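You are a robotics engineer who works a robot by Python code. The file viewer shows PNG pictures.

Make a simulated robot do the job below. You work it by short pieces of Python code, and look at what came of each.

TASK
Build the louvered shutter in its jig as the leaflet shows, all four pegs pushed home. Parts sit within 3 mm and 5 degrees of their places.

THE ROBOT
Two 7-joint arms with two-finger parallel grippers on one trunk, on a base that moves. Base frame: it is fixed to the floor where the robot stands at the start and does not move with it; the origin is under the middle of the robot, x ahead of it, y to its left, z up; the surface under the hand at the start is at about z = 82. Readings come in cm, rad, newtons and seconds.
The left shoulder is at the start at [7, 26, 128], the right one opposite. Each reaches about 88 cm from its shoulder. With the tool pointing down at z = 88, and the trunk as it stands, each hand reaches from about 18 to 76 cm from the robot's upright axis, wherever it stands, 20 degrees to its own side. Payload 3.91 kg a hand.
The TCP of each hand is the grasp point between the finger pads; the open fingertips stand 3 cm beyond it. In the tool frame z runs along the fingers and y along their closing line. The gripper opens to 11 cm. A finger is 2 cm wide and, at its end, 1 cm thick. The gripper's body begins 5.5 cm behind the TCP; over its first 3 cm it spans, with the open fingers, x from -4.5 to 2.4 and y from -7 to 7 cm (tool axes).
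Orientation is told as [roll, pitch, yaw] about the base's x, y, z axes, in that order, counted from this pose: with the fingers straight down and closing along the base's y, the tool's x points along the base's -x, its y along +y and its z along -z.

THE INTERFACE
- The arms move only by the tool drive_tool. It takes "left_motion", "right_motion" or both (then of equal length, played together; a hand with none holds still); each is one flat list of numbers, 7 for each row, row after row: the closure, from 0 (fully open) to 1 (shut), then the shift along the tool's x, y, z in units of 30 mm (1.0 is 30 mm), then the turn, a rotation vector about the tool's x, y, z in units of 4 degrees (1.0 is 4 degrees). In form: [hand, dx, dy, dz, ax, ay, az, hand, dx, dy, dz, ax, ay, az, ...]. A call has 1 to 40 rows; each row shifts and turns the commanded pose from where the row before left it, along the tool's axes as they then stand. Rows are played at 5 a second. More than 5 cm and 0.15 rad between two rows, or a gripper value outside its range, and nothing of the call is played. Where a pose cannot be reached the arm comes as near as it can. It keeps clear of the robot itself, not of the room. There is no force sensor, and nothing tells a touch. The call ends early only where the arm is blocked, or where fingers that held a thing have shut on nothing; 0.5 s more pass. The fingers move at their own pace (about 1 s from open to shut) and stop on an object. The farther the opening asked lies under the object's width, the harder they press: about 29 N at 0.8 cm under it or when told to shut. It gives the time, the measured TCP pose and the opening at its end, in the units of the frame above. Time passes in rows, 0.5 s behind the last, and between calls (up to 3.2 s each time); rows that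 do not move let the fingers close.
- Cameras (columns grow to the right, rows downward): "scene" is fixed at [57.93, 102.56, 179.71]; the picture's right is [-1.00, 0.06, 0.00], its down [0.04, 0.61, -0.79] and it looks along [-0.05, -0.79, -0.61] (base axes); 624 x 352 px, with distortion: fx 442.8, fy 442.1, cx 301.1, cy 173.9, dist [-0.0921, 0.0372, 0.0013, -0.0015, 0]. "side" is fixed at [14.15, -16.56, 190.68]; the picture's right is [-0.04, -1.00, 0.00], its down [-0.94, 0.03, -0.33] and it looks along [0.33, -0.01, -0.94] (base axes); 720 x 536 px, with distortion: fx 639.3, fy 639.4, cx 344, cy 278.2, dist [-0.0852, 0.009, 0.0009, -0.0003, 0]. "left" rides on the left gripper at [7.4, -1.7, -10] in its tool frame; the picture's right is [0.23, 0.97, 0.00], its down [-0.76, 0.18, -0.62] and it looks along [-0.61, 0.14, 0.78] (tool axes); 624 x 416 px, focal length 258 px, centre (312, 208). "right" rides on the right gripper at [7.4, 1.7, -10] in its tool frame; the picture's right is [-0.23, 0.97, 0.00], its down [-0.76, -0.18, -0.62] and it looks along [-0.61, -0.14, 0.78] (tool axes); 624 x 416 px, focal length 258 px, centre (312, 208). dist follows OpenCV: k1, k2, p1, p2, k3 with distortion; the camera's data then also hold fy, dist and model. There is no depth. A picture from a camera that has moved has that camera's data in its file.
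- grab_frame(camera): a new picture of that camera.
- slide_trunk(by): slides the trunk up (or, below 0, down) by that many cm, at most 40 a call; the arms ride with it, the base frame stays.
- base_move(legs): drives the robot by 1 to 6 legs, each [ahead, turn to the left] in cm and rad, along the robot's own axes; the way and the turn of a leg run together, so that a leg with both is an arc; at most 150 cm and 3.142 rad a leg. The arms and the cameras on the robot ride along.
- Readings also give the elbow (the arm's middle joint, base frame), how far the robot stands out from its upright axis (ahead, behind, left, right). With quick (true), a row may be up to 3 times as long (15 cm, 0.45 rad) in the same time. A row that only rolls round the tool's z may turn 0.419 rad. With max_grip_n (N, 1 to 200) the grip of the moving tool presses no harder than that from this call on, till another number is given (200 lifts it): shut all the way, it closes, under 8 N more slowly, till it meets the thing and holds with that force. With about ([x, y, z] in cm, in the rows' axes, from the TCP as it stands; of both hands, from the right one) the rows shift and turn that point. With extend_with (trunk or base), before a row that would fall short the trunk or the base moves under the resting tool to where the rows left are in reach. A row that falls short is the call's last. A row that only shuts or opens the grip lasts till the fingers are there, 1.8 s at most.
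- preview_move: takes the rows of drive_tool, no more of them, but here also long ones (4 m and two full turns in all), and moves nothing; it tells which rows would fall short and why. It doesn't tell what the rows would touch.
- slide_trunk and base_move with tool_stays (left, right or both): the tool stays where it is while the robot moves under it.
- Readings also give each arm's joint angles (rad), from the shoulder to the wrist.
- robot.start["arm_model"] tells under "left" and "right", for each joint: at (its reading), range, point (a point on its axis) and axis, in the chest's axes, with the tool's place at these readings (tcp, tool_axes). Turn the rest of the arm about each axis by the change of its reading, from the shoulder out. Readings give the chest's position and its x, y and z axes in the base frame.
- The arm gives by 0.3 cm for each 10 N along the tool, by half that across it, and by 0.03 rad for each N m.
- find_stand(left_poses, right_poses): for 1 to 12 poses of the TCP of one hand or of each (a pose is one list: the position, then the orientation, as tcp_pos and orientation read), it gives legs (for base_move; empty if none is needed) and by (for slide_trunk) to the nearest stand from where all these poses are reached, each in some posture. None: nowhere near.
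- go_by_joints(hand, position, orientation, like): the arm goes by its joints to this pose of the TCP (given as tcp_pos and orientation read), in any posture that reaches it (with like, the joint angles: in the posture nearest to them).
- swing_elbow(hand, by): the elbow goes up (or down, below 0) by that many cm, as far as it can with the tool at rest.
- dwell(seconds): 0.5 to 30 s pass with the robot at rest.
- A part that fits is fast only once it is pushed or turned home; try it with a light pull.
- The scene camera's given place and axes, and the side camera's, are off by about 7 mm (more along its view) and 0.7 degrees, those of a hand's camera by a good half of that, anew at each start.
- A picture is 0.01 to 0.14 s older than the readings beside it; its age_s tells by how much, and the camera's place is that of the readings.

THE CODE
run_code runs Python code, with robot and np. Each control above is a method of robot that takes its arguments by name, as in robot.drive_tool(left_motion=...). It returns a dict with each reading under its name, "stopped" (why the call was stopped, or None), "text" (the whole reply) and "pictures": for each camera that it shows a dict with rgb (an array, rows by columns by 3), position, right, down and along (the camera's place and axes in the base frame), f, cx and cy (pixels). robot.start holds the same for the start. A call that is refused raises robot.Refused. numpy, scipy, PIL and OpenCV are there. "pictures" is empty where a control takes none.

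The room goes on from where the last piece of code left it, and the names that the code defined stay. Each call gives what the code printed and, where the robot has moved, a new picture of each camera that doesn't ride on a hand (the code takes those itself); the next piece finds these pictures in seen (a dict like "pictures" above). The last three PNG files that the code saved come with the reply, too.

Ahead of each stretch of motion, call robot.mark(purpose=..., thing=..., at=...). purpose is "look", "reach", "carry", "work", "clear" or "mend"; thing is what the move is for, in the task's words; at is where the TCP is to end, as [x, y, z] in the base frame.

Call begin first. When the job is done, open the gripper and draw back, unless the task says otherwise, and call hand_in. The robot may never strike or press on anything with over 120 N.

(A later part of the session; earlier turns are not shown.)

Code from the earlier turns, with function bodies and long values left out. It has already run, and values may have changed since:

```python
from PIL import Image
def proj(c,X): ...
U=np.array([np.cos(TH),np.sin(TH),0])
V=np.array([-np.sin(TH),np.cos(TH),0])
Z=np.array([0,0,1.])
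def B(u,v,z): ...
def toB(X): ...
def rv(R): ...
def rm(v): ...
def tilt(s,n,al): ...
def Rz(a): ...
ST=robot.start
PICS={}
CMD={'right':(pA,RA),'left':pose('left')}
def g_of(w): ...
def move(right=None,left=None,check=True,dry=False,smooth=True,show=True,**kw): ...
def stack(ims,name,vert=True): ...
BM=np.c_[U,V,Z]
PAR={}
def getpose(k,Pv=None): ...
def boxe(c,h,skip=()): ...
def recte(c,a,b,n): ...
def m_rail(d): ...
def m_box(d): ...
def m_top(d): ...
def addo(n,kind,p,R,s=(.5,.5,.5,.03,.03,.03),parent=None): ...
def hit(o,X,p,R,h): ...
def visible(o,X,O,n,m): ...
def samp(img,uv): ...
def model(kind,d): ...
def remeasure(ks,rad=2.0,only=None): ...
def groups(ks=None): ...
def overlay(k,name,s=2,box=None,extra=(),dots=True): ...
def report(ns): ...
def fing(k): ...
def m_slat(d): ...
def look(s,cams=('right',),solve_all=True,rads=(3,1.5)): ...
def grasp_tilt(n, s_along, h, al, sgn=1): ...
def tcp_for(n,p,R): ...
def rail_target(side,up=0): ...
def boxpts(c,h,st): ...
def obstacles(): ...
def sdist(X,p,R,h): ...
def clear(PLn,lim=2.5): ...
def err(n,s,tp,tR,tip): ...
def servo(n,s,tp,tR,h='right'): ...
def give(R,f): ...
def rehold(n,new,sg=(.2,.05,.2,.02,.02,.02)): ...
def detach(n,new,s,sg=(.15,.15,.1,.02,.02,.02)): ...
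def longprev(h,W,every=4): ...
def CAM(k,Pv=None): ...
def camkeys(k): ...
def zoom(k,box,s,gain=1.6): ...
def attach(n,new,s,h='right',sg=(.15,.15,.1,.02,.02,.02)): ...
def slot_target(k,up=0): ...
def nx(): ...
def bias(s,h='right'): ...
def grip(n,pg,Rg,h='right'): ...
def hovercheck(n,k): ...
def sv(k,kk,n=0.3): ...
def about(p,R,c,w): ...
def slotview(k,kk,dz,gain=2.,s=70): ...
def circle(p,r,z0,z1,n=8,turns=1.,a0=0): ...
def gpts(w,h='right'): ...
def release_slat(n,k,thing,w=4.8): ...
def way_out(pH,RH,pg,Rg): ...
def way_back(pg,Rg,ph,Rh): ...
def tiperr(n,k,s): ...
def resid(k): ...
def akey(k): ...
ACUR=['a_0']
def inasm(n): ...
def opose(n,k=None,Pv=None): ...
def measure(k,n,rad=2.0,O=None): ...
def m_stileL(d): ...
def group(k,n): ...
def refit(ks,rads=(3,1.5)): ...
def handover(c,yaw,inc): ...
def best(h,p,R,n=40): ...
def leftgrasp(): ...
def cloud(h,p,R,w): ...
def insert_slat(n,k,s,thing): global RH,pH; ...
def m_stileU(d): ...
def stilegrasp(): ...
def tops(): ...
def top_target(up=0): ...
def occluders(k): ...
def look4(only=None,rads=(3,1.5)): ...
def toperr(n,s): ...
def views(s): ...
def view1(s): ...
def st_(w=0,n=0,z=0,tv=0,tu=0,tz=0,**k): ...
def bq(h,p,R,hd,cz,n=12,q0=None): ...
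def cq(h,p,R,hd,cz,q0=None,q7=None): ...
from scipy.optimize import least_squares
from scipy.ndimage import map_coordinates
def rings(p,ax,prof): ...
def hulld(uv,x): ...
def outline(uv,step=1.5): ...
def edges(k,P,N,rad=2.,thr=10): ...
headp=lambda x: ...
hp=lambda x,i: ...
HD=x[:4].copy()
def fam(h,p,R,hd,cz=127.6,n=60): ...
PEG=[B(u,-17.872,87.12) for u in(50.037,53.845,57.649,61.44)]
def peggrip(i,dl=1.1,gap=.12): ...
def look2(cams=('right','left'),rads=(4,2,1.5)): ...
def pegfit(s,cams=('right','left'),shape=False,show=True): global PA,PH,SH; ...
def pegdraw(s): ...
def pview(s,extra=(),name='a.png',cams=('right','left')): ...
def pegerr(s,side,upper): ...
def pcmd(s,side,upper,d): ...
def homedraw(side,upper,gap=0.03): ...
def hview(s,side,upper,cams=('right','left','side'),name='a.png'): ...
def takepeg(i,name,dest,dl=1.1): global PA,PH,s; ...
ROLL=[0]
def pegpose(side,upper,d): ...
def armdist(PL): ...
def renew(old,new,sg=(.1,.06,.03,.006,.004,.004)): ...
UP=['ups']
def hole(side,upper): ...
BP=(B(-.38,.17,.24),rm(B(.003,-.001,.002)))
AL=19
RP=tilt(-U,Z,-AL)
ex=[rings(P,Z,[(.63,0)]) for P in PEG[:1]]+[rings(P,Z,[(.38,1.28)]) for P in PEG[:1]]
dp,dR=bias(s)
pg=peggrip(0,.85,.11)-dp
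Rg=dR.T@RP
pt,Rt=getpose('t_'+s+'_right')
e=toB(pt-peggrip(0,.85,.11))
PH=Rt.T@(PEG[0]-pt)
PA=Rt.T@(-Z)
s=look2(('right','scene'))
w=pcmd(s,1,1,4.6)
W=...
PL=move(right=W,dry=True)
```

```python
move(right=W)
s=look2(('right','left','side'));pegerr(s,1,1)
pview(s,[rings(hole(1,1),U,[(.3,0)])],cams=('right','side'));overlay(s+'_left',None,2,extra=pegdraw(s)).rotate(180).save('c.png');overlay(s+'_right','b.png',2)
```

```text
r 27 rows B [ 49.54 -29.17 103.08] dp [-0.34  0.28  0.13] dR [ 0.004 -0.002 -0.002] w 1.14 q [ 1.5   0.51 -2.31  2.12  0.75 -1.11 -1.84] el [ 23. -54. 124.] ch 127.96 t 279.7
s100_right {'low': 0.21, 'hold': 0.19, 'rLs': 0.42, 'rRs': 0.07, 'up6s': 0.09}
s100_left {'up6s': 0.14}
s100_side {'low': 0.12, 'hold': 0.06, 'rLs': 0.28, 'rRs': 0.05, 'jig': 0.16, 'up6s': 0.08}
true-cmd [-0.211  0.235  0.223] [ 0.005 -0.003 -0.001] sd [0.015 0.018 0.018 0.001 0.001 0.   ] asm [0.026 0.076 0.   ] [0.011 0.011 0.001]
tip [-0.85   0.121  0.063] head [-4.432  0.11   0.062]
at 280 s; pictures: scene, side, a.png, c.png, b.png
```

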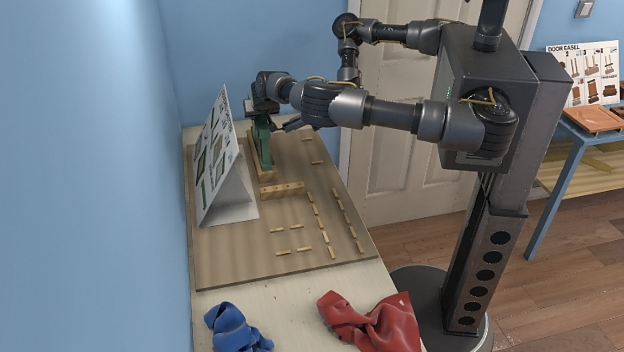

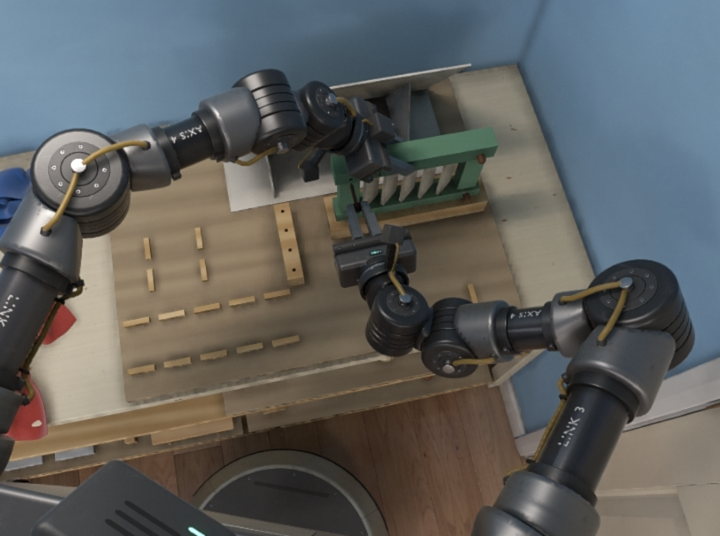

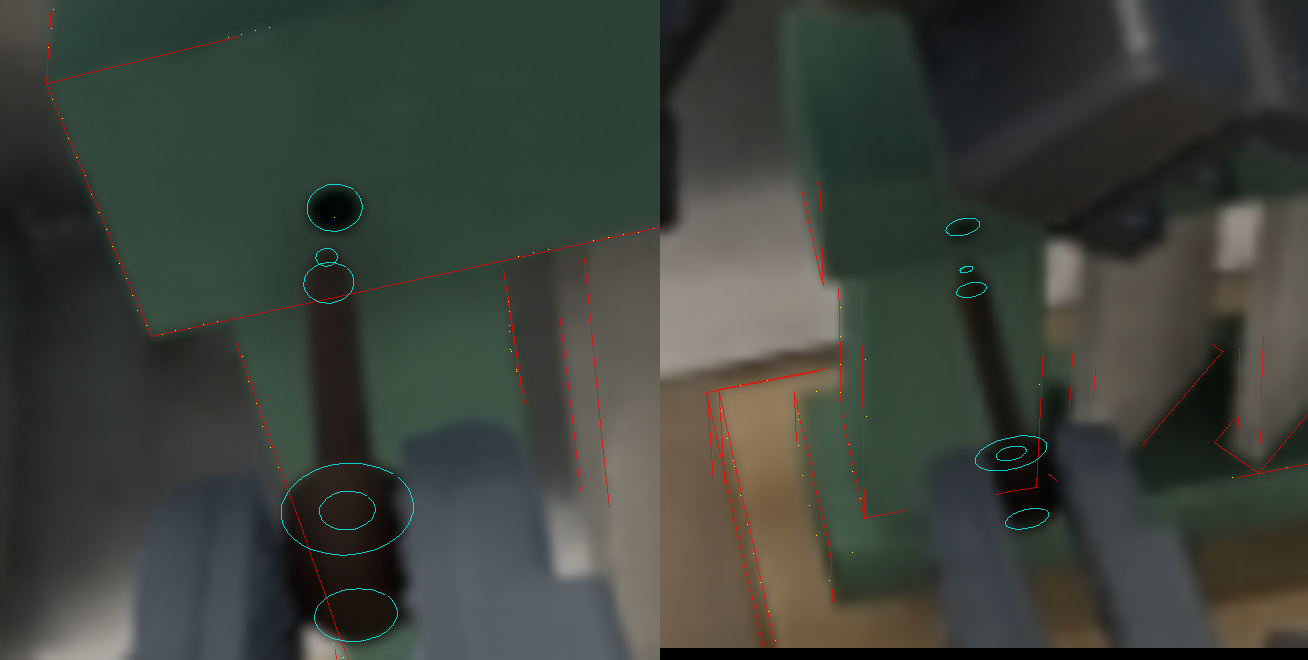

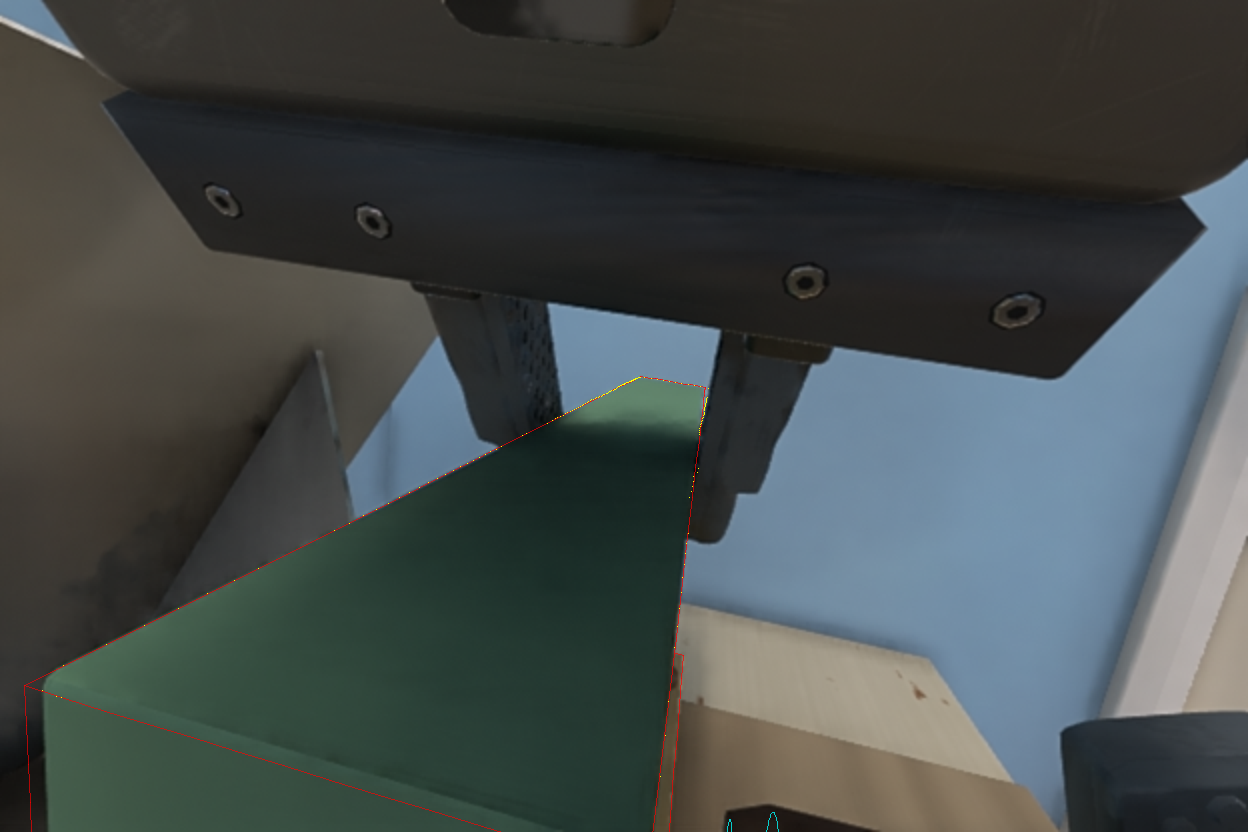

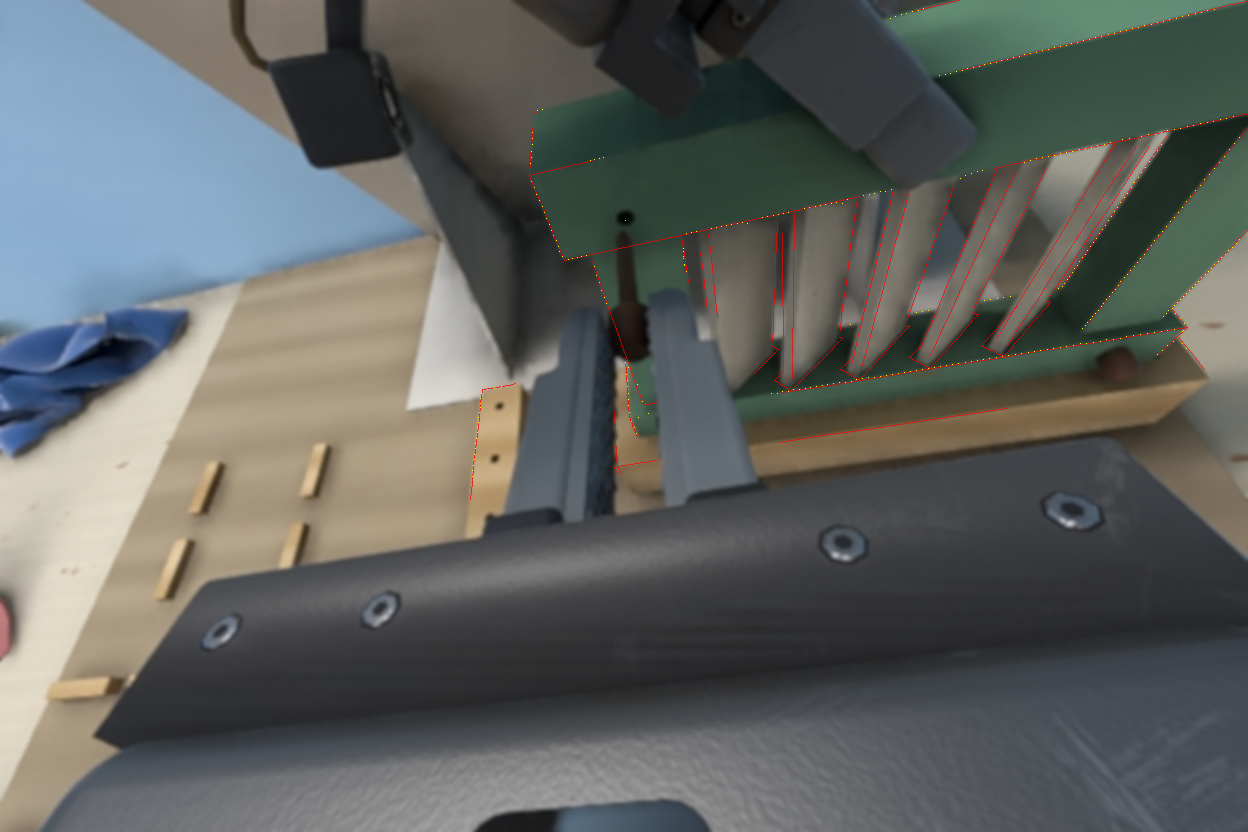

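```python
BI=bias(s)
robot.mark(purpose='work',thing='fourth peg',at=pegpose(1,1,0)[0].tolist())
move(right=[dict(pcmd(s,1,1,3.9),n=2),dict(pcmd(s,1,1,2.8),n=3)],smooth=False)
renew(UP[0],'up7s');s=look2(('right','left','side'));pegerr(s,1,1);print(PAR['o_'+UP[0]])
lag=toB(bias(s)[0]-BI[0]);print('lag',lag)
if abs(lag[0])<.17 and abs(PAR['o_'+UP[0]][0])<.08:
    BI=bias(s);h0=hole(1,1)
    move(right=[dict(pcmd(s,1,1,1.5),n=4)],smooth=False)
    renew(UP[0],'up8s');s=look2(('right','left','side'));pegerr(s,1,1);print(PAR['o_'+UP[0]],toB(hole(1,1)-h0))
pview(s,[rings(hole(1,1),U,[(.3,0)])],cams=('right','side'))
```

```text
r 5 rows B [ 51.13 -29.57 103.15] dp [-0.39 -0.01  0.26] dR [ 0.008 -0.004  0.003] w 1.14 q [ 1.43  0.55 -2.15  2.07  0.56 -1.07 -1.78] el [ 22. -55. 122.] ch 128.05 t 281.1
s101_right {'low': 0.15, 'hold': 0.11, 'rLs': 0.17, 'rRs': 0.08, 'up7s': 0.08}
s101_left {'up7s': 0.14}
s101_side {'low': 0.12, 'hold': 0.06, 'rLs': 0.27, 'rRs': 0.05, 'jig': 0.16, 'up7s': 0.08}
true-cmd [-0.332  0.127  0.197] [ 0.008 -0.005  0.004] sd [0.016 0.019 0.018 0.001 0.001 0.001] asm [ 0.047  0.062 -0.001] [0.013 0.011 0.001]
tip [ 0.678 -0.045 -0.015] head [-2.903 -0.062 -0.022]
[-0.025 -0.01  -0.003  0.     0.001  0.002]
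lag [-0.12  -0.108 -0.025]
r 4 rows B [ 52.66 -29.24 103.04] dp [-0.27  0.23  0.13] dR [ 0.002 -0.006 -0.003] w 1.13 q [ 1.44  0.53 -2.12  2.02  0.44 -1.07 -1.69] el [ 22. -55. 122.] ch 128.03 t 282.4
s102_right {'low': 0.17, 'hold': 0.09, 'rRs': 0.12, 'up8s': 0.06}
s102_left {'up8s': 0.13}
s102_side {'low': 0.09, 'hold': 0.07, 'rRs': 0.05, 'jig': 0.16, 'up8s': 0.08}
true-cmd [-0.284  0.175  0.203] [ 0.002 -0.004 -0.   ] sd [0.016 0.019 0.019 0.001 0.001 0.001] asm [ 0.045  0.07  -0.   ] [0.014 0.012 0.002]
tip [ 2.132 -0.022 -0.011] head [-1.45  -0.001 -0.008]
[-0.004  0.02  -0.01   0.002 -0.    -0.001] [-0.003  0.032  0.011]
at 282 s; pictures: scene, side, a.png
```

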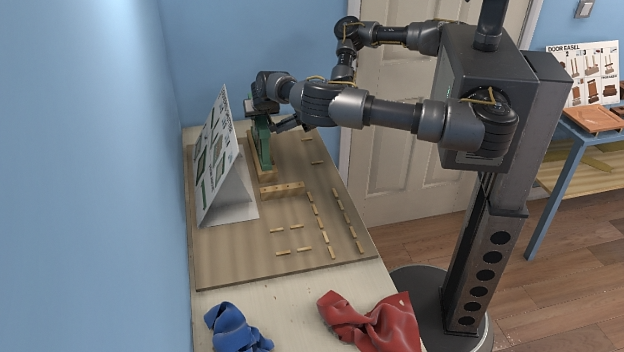

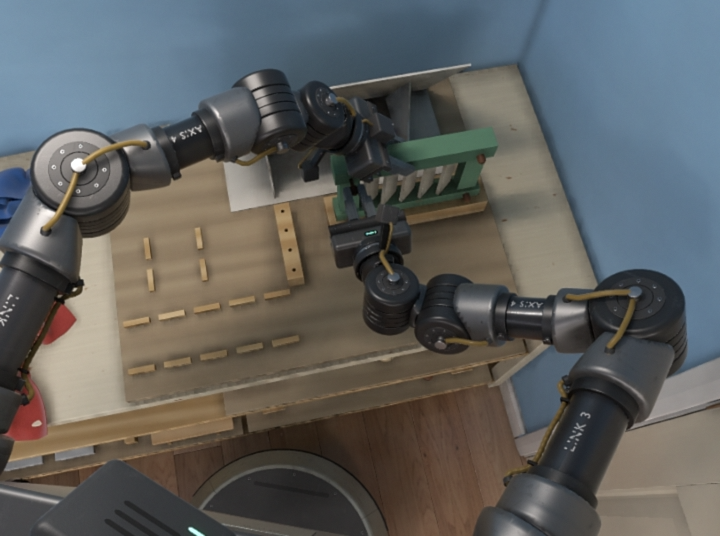

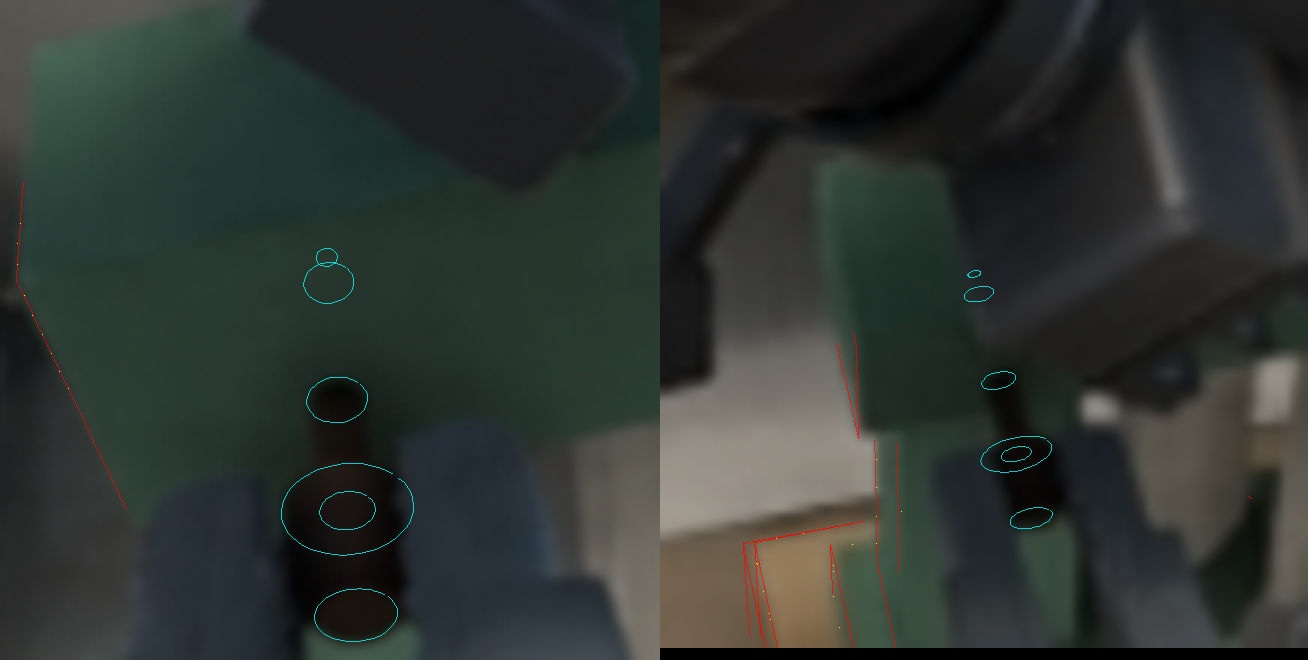

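```python
BI=bias(s);h0=hole(1,1)
move(right=[dict(pcmd(s,1,1,-.3),n=6)],smooth=False)
renew(UP[0],'up9s',(.2,.06,.03,.006,.01,.01));s=look2(('right','left','side'));pegerr(s,1,1);print(PAR['o_'+UP[0]],toB(hole(1,1)-h0))
pview(s,[rings(hole(1,1),U,[(.3,0)])],cams=('right','side'))
```

```text
r 6 rows B [ 54.03 -29.38 103.11] dp [-0.64  0.1   0.19] dR [ 0.004 -0.004 -0.002] w 1.13 q [ 1.44  0.52 -2.08  1.97  0.35 -1.04 -1.61] el [ 23. -54. 122.] ch 128.03 t 283.9
s103_right {'low': 0.12, 'hold': 0.06, 'rLs': 0.32, 'rRs': 0.07, 'up9s': 0.04}
s103_left {'up9s': 0.2}
s103_side {'low': 0.1, 'hold': 0.06, 'rRs': 0.07, 'jig': 0.17, 'up9s': 0.09}
true-cmd [-0.505  0.208  0.189] [ 0.003 -0.005 -0.003] sd [0.017 0.023 0.02  0.001 0.001 0.001] asm [0.023 0.078 0.002] [0.016 0.014 0.002]
tip [ 3.554  0.012 -0.013] head [-0.028  0.027 -0.017]
[ 0.072 -0.019  0.025 -0.001 -0.004 -0.007] [ 0.108 -0.004  0.007]
at 284 s; pictures: scene, side, a.png
```

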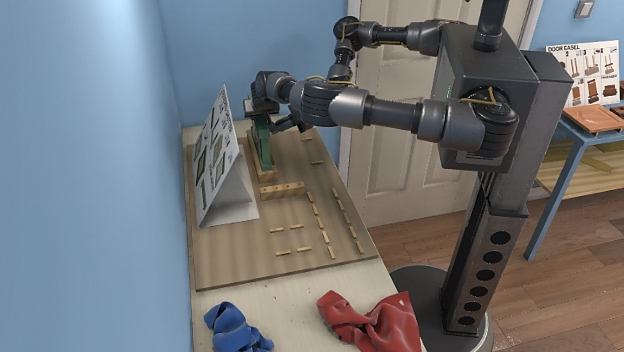

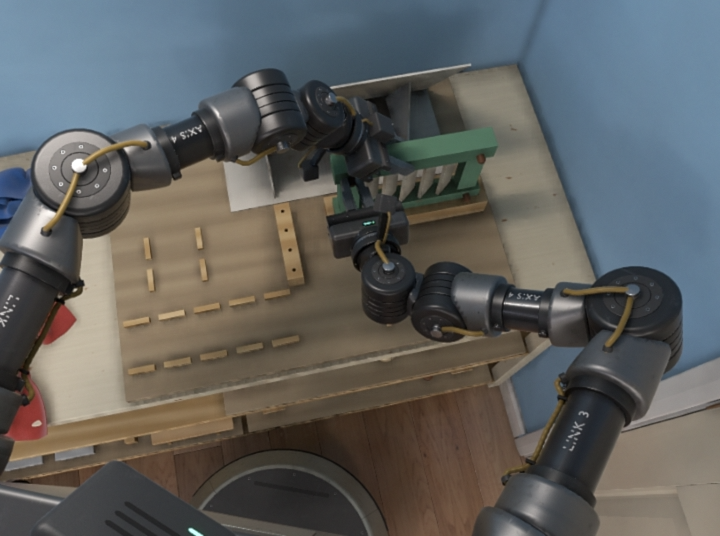

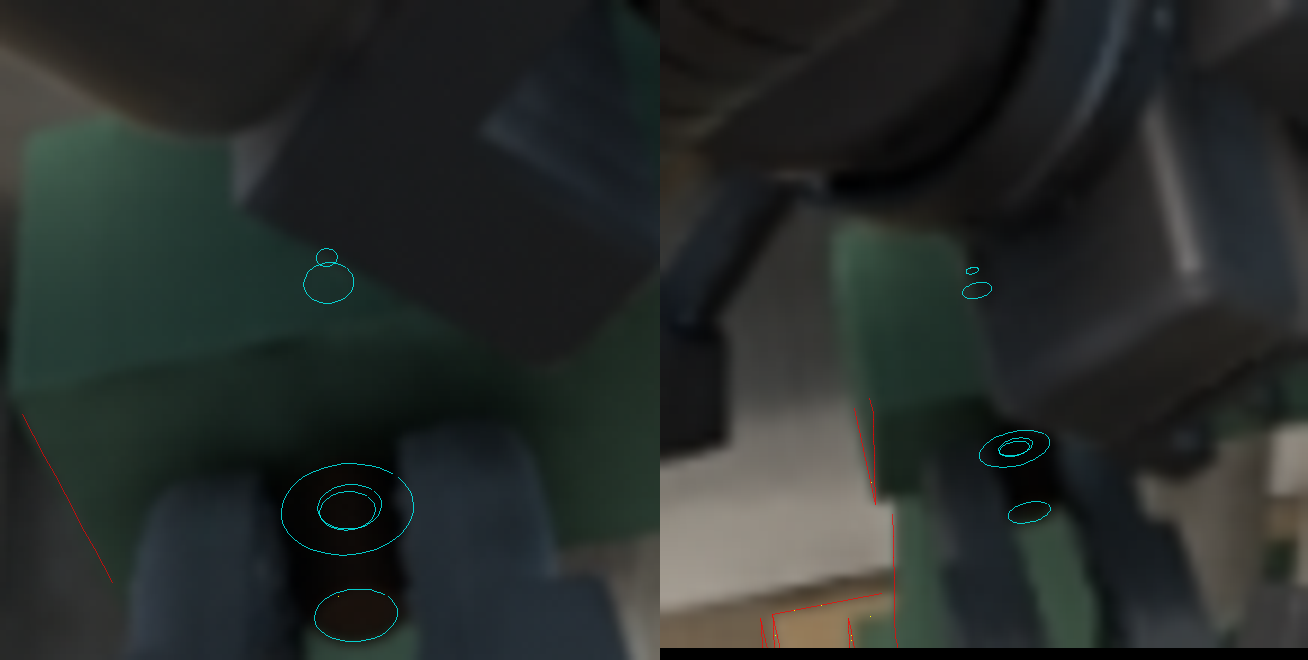

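```python
pN=CMD['right'][0]-.17*U;pE=B(44.5,-33,101.5)
robot.mark(purpose='clear',thing='fourth peg',at=pE.tolist())
move(right=[dict(p=pN),dict(g=g_of(2.6)),dict(p=pN-.7*U),dict(p=pN-2.6*U),dict(p=pE,g=g_of(7),v=2.2)],smooth=False)
renew(UP[0],'up10s',(.2,.06,.03,.006,.01,.01));s=look2(('right','left','side'));print(PAR['o_'+UP[0]])
def headfit(s,side,upper,cams):
    h=hole(side,upper);ks=[s+'_'+c for c in cams];C={k:CAM(k) for k in ks};x=np.array([.03,0,0,0.])
    G=lambda x:rings(h-x[0]*U+x[1]*V+x[2]*Z,-U,headp(HD+np.array([x[3],0,x[3],0])))
    for rad in(2,1.3):
        E={}
        for k in ks:
            uv=proj(C[k],G(x));H,Wd=PICS[k]['rgb'].shape[:2]
            if uv.min()>4 and uv[:,0].max()<Wd-4 and uv[:,1].max()<H-4: E[k]=edges(k,*outline(uv,1.),rad,5)
        f=lambda x:np.concatenate([hulld(proj(C[k],G(x)),e)/.3 for k,e in E.items() if len(e)]+[x[1:]/.03])
        x=least_squares(f,x,loss='soft_l1').x
    print('peg',side,upper,'gap,v,z,dr',x.round(3),{k:len(e) for k,e in E.items()},'rms',round(f(x).std()*.3,2))
def allpegs(s,cams):
    rows=[]
    for c in cams:
        ims=[]
        for upper in(0,1):
            for side in(1,-1):
                x,y=proj(CAM(s+'_'+c),hole(side,upper)-.6*U)[0].round().astype(int);r=18
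                I=overlay(s+'_'+c,None,9,(x-r,y-r,x+r,y+r),extra=homedraw(side,upper),dots=False);ims.append(Image.fromarray(np.clip(np.array(I)*1.6,0,255).astype(np.uint8)))
        rows.append(stack(ims,None,False))
    stack(rows,'a.png')
    for upper in(0,1):
        for side in(1,-1): headfit(s,side,upper,cams)
allpegs(s,('right','side'));zoom(s+'_right',(0,0,624,280),2,1.3).save('b.png')
```

```text
r 8 rows B [ 44.17 -32.83 101.74] dp [-0.33  0.17  0.24] dR [ 0.005  0.    -0.001] w 7.0 q [ 1.24  0.71 -2.14  2.24  0.96 -1.   -2.29] el [ 15. -58. 116.] ch 128.01 t 286.3
s104_right {'low': 0.19, 'hold': 0.14, 'rLs': 0.16, 'rRs': 0.09, 'jig': 0.21, 'up10s': 0.11}
s104_left {'up10s': 0.11}
s104_side {'low': 0.13, 'hold': 0.06, 'rLs': 0.12, 'rRs': 0.08, 'jig': 0.13, 'up10s': 0.09}
true-cmd [-0.348  0.168  0.237] [ 0.004  0.001 -0.002] sd [0.018 0.02  0.015 0.001 0.001 0.   ] asm [0.019 0.065 0.001] [0.01  0.009 0.001]
[-0.043  0.019 -0.008 -0.     0.004  0.005]
peg 1 0 gap,v,z,dr [ 0.064 -0.012  0.029  0.016] {'s104_right': 35, 's104_side': 22} rms 0.2
peg -1 0 gap,v,z,dr [ 0.042 -0.009  0.002 -0.015] {'s104_right': 35, 's104_side': 22} rms 0.29
peg 1 1 gap,v,z,dr [ 0.046 -0.014 -0.047  0.002] {'s104_right': 69, 's104_side': 32} rms 0.24
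peg -1 1 gap,v,z,dr [ 0.115 -0.104  0.011 -0.108] {'s104_side': 26} rms 0.47
at 286 s; pictures: scene, side, a.png, b.png
```

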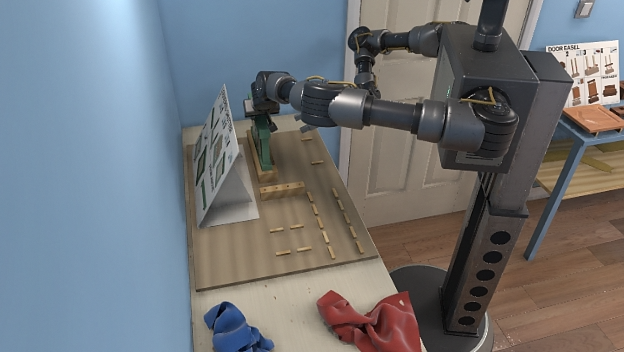

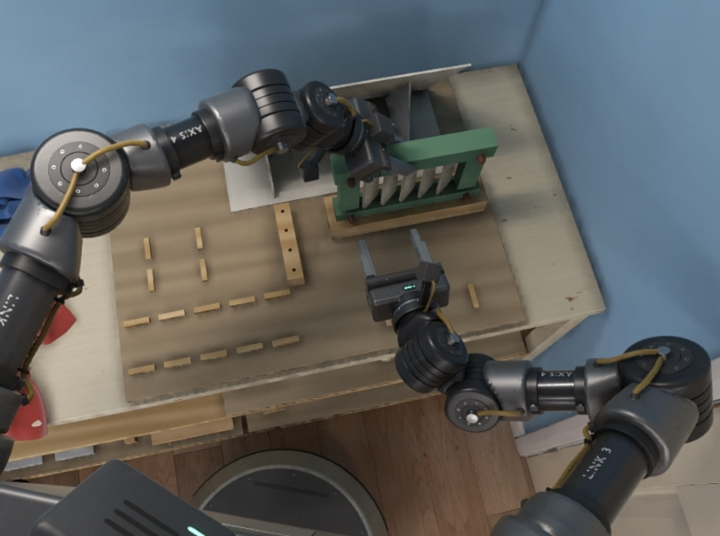

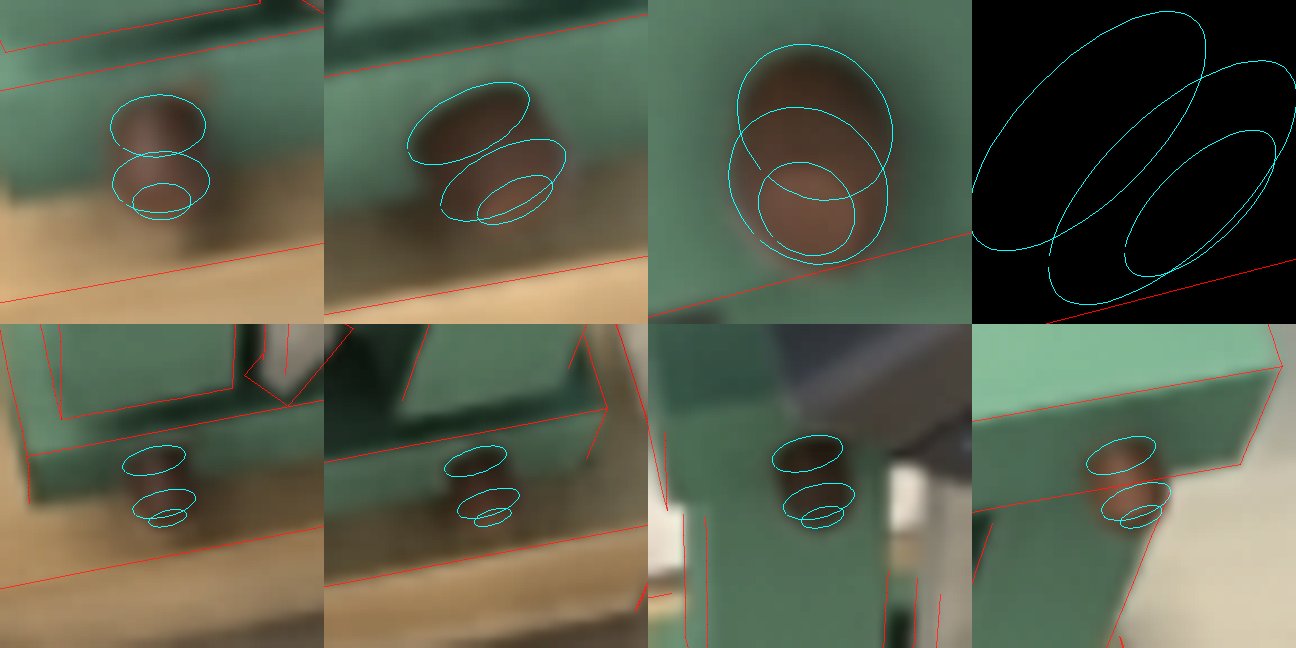

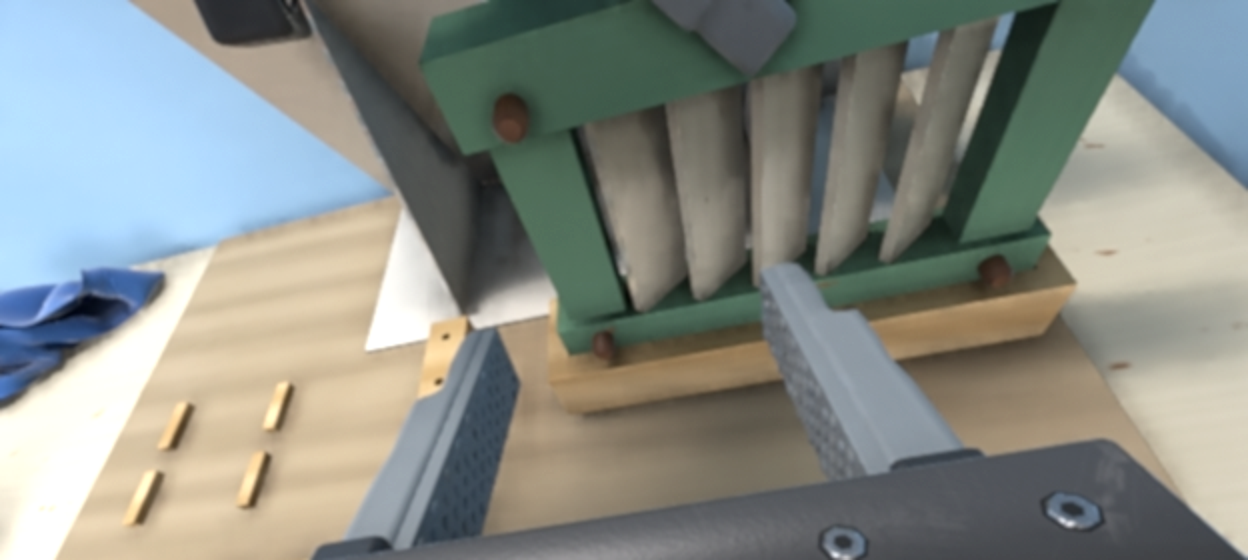

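```python
u_,a_=UP[0],ACUR[0];UP[0]='up6s';ACUR[0]=akey('s96');headfit('s96',-1,1,('right',));headfit('s96',-1,1,('side',));UP[0],ACUR[0]=u_,a_
pl,Rl=CMD['left'];pE=B(57.3,-12,111)
robot.mark(purpose='clear',thing='top stile',at=pE.tolist())
move(left=[dict(g=g_of(6))],smooth=False)
W=[dict(p=pl+3*V+4.2*Z,v=1.8),dict(p=pE,R=tilt(-V,Z,45)@Rz(np.pi),v=3.6,g=g_of(9))]
PL=move(left=W,dry=True);clear(PL,3)
move(left=W)
renew(UP[0],'up11s',(.1,.06,.03,.006,.01,.01));s=look2(('right','left','side','scene'));print(PAR['o_'+UP[0]])
allpegs(s,('right','left','side'));zoom(s+'_left',(200,0,420,240),4,1.5).rotate(180).save('b.png');zoom(s+'_side',(300,100,530,260),5,1.4).save('c.png')
pj=opose('jig')[0]
for n in('low','rLs','rRs',UP[0]):
    p,R=opose(n);print(n,toB(p-pj).round(2))
print(np.degrees(toB(rv(opose(UP[0])[1]@BM.T))).round(2))
```

```text
peg -1 1 gap,v,z,dr [ 0.118  0.028 -0.018  0.019] {'s96_right': 68} rms 0.37
peg -1 1 gap,v,z,dr [ 0.134  0.04  -0.009  0.012] {'s96_side': 26} rms 0.31
l 1 rows B [ 58.9  -36.57 104.35] dp [-0.46 -0.17 -0.1 ] dR [ 0.004  0.005 -0.01 ] w 6.0 q [ 1.61 -0.07 -1.88  0.94 -0.57  0.27  1.59] el [ 49.   3. 128.] ch 128.01 t 287.1
11 rows; every row is in reach
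left clear {('fing', 'Es'): (2.57, 0), ('fing', 'Ds'): (1.58, 0), ('fing', 'As'): (1.46, 0), ('fing', 'up10s'): (0.92, 1), ('fing', 'leaf'): (2.93, 3)}
l 11 rows B [ 57.21 -12.   111.13] dp [-0.09 -0.    0.13] dR [ 0.001 -0.004 -0.004] w 8.98 q [ 1.76  0.66 -1.82  1.85 -0.62  0.09  1.63] el [ 53.  30. 133.] ch 128.07 t 289.8
s105_right {'low': 0.16, 'hold': 0.18, 'rLs': 0.14, 'rRs': 0.1, 'jig': 0.2, 'up11s': 0.06}
s105_left {'low': 0.12, 'rLs': 0.34, 'jig': 0.22, 'up11s': 0.12}
s105_side {'low': 0.08, 'hold': 0.07, 'rLs': 0.08, 'rRs': 0.09, 'jig': 0.11, 'up11s': 0.08}
s105_scene {'low': 1.08, 'hold': 0.08, 'rLs': 0.32, 'jig': 0.2, 'up11s': 0.09}
true-cmd [-0.34   0.187  0.247] [ 0.004  0.001 -0.003] sd [0.017 0.019 0.015 0.001 0.001 0.   ] asm [ 0.033  0.054 -0.   ] [0.008 0.008 0.001]
[ 0.    -0.01  -0.002  0.     0.    -0.   ]
peg 1 0 gap,v,z,dr [ 0.06  -0.013  0.024  0.03 ] {'s105_right': 29, 's105_left': 40, 's105_side': 16} rms 0.31
peg -1 0 gap,v,z,dr [ 0.067  0.019  0.042 -0.019] {'s105_right': 36, 's105_left': 16, 's105_side': 21} rms 0.29
peg 1 1 gap,v,z,dr [ 0.025  0.    -0.045  0.01 ] {'s105_right': 64, 's105_left': 38, 's105_side': 8} rms 0.43
peg -1 1 gap,v,z,dr [ 0.058 -0.095 -0.073 -0.065] {'s105_left': 18, 's105_side': 26} rms 0.4
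low [0.07 0.09 2.23]
rLs [ 0.08 10.59  7.73]
rRs [  0.07 -10.43   7.72]
up11s [ 0.06  0.12 16.65]
[-0.04 -0.11 -0.07]
at 290 s; pictures: scene, side, a.png, b.png, c.png
```

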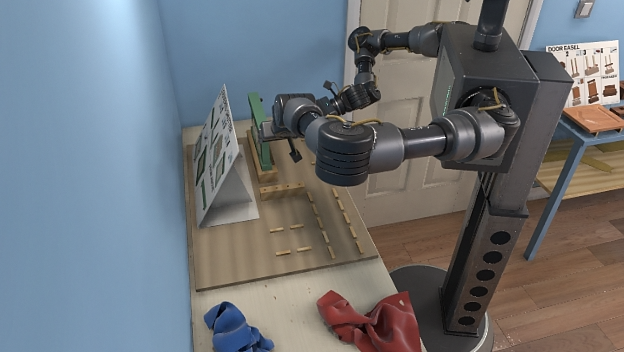

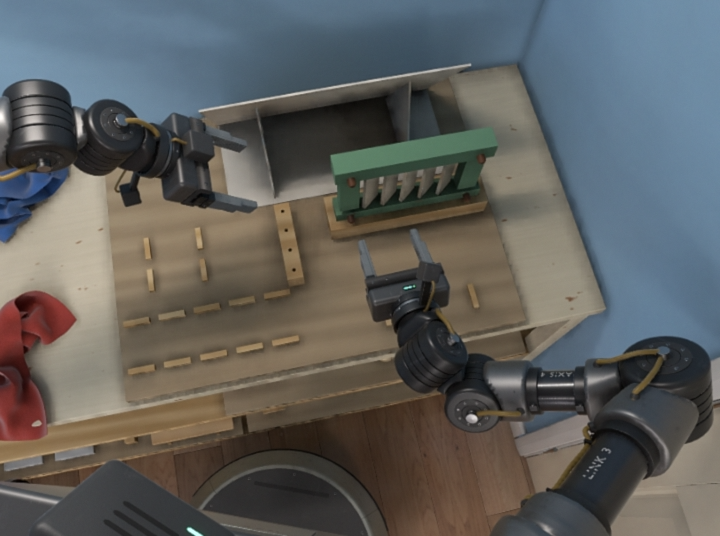

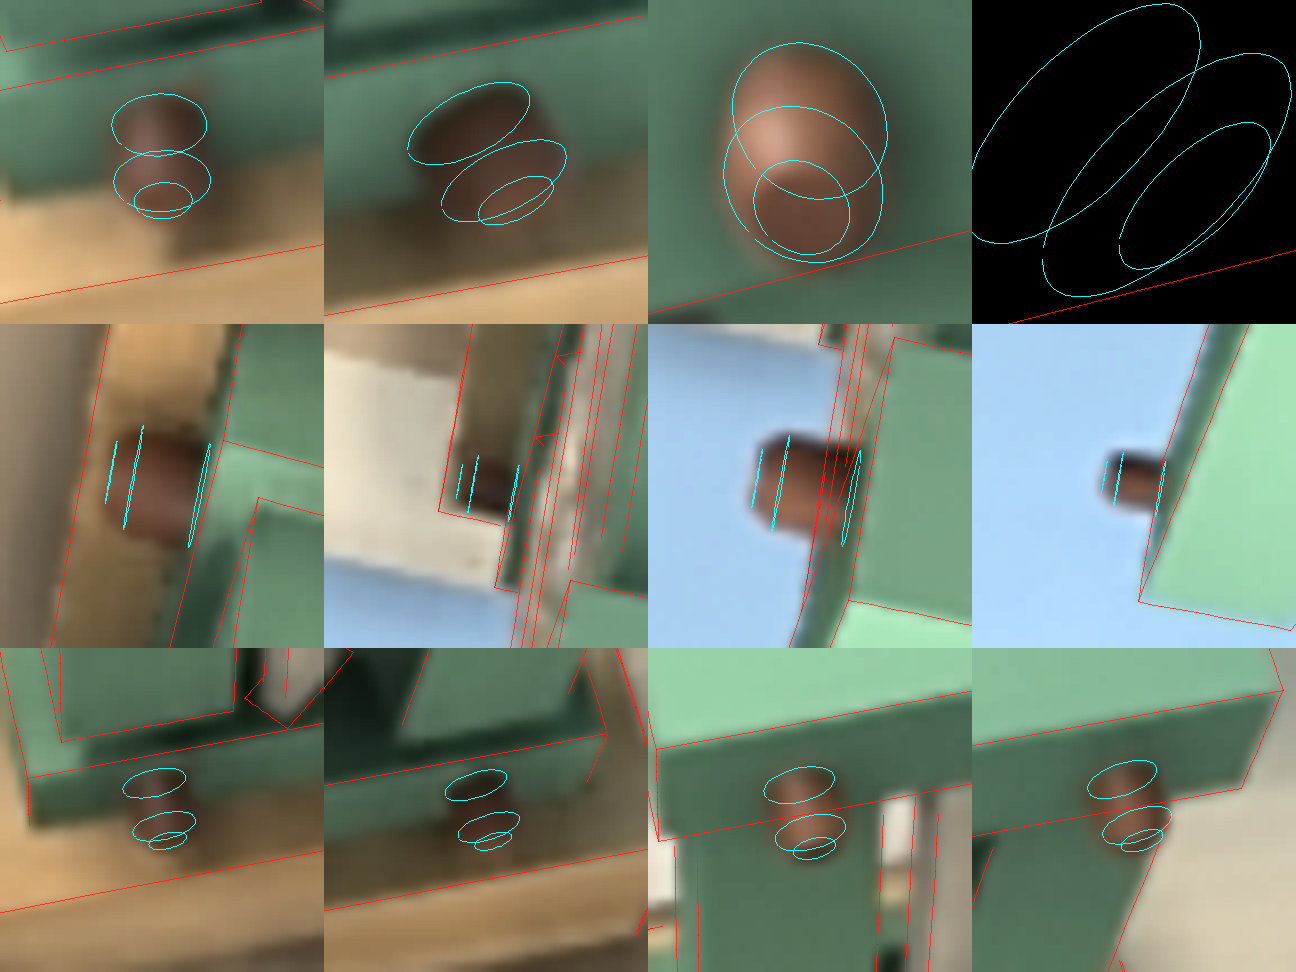

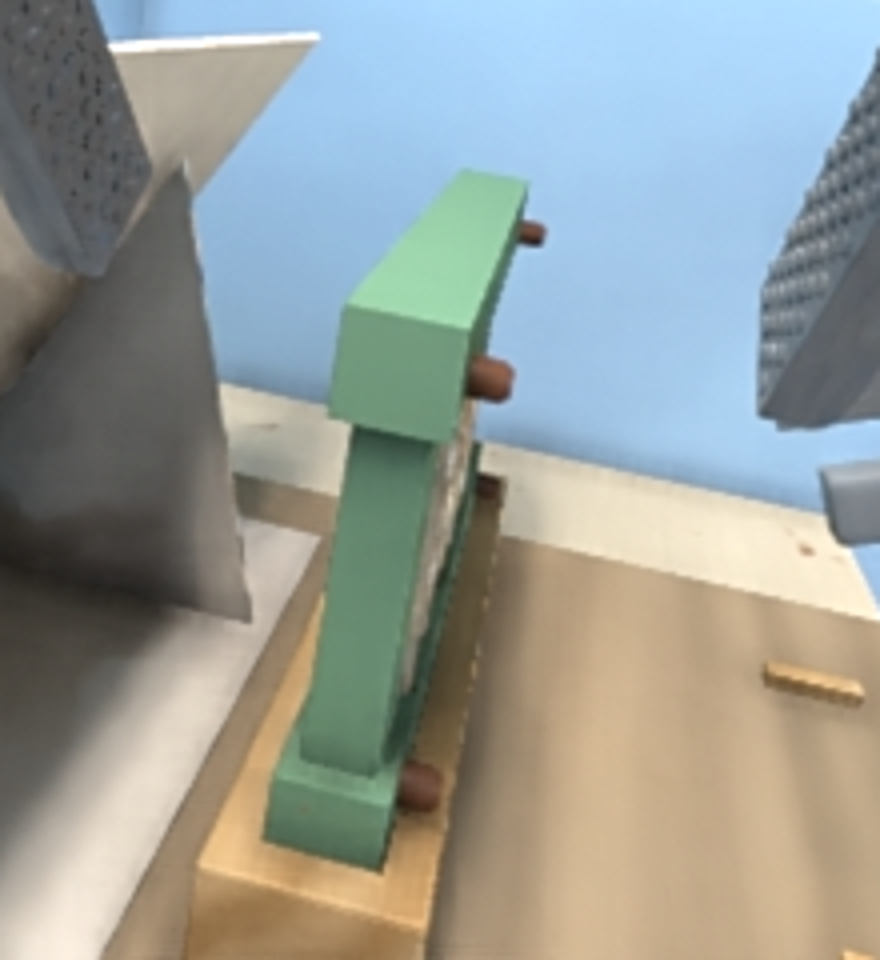

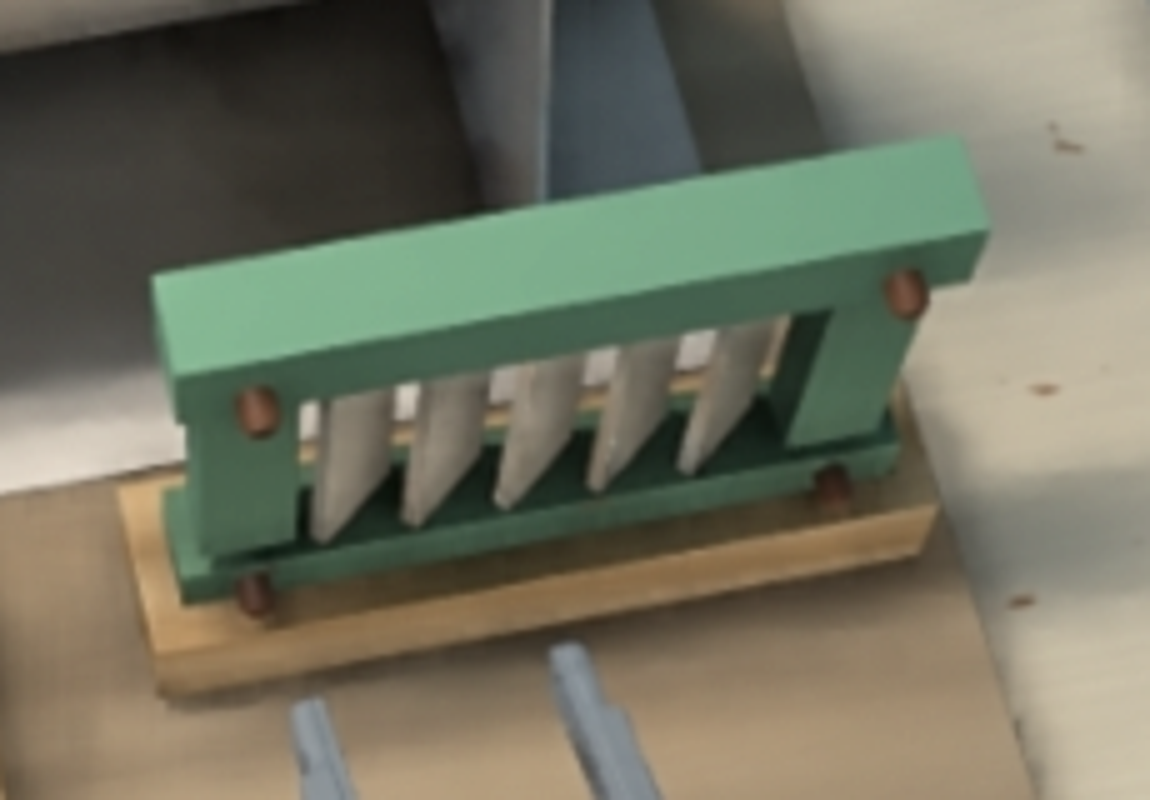

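```python
k=s+'_left';c=CAM(k);im=PICS[k]['rgb'].astype(float)
for side in(1,-1):
    t=np.arange(.7,2.2,.01);o=[]
    for dz in(-.15,0,.15):
        uv=proj(c,hole(side,1)+dz*Z-t[:,None]*U);b=map_coordinates(im[...,2],[uv[:,1]-.5,uv[:,0]-.5],order=1)
        o.append(t[np.argmax(b>(b[:15].mean()+b[-15:].mean())/2)])
    print('upper',side,'head end stands out',np.round(o,2),'(head is 1.25-1.3 long)')
print(ST['text'])
stack([Image.fromarray(robot.start['pictures']['side']['rgb']),Image.fromarray(PICS[s+'_side']['rgb'])],'a.png',False)
```

```text
upper 1 head end stands out [1.3  1.3  1.31] (head is 1.25-1.3 long)
upper -1 head end stands out [1.24 1.26 1.26] (head is 1.25-1.3 long)
time: 289.8
left_tcp_pos: [58.41, -2.19, 111.13]
left_orientation: [0.005, -0.784, -1.409]
left_gripper_width: 8.98
left_joint angles: [1.761, 0.656, -1.817, 1.852, -0.62, 0.091, 1.632]
left_elbow: [46.81, 38.09, 133.06]
right_tcp_pos: [49.06, -24.93, 101.74]
right_orientation: [-0.007, 1.219, -2.956]
right_gripper_width: 7.0
right_joint angles: [1.236, 0.714, -2.138, 2.241, 0.96, -1.004, -2.288]
right_elbow: [24.93, -54.84, 116.44]
left joints allow a turn about the tool's z of: [4.712, -1.396]
trunk travel left (down, up): [-79.0, 15.0]
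robot x, y, heading: [0.03, -0.11, -0.198]
stands out: [63.8, 28.4, 54.0, 56.7]
chest position: [-0.0, 0.13, 128.07]
chest axes: [[0.9801, -0.1986, -0.0001], [0.1986, 0.9801, 0.0001], [0.0001, -0.0001, 1.0]]
at 290 s; pictures: a.png
```

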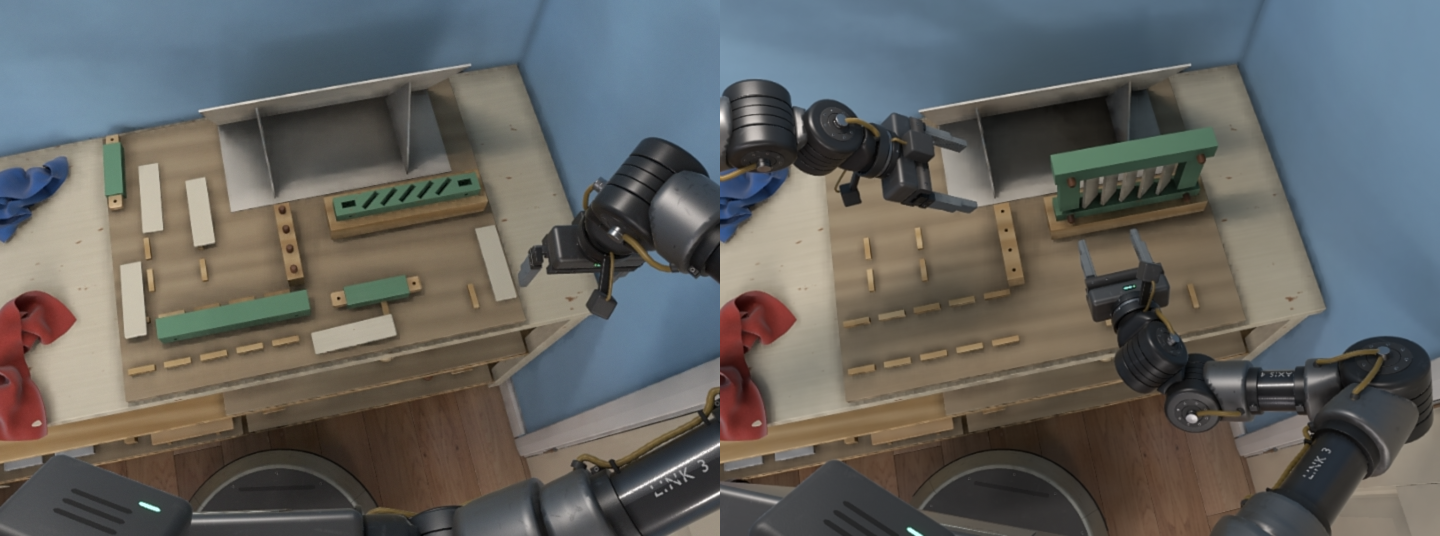

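Request:
hand_in()

```text
Handed in.
```

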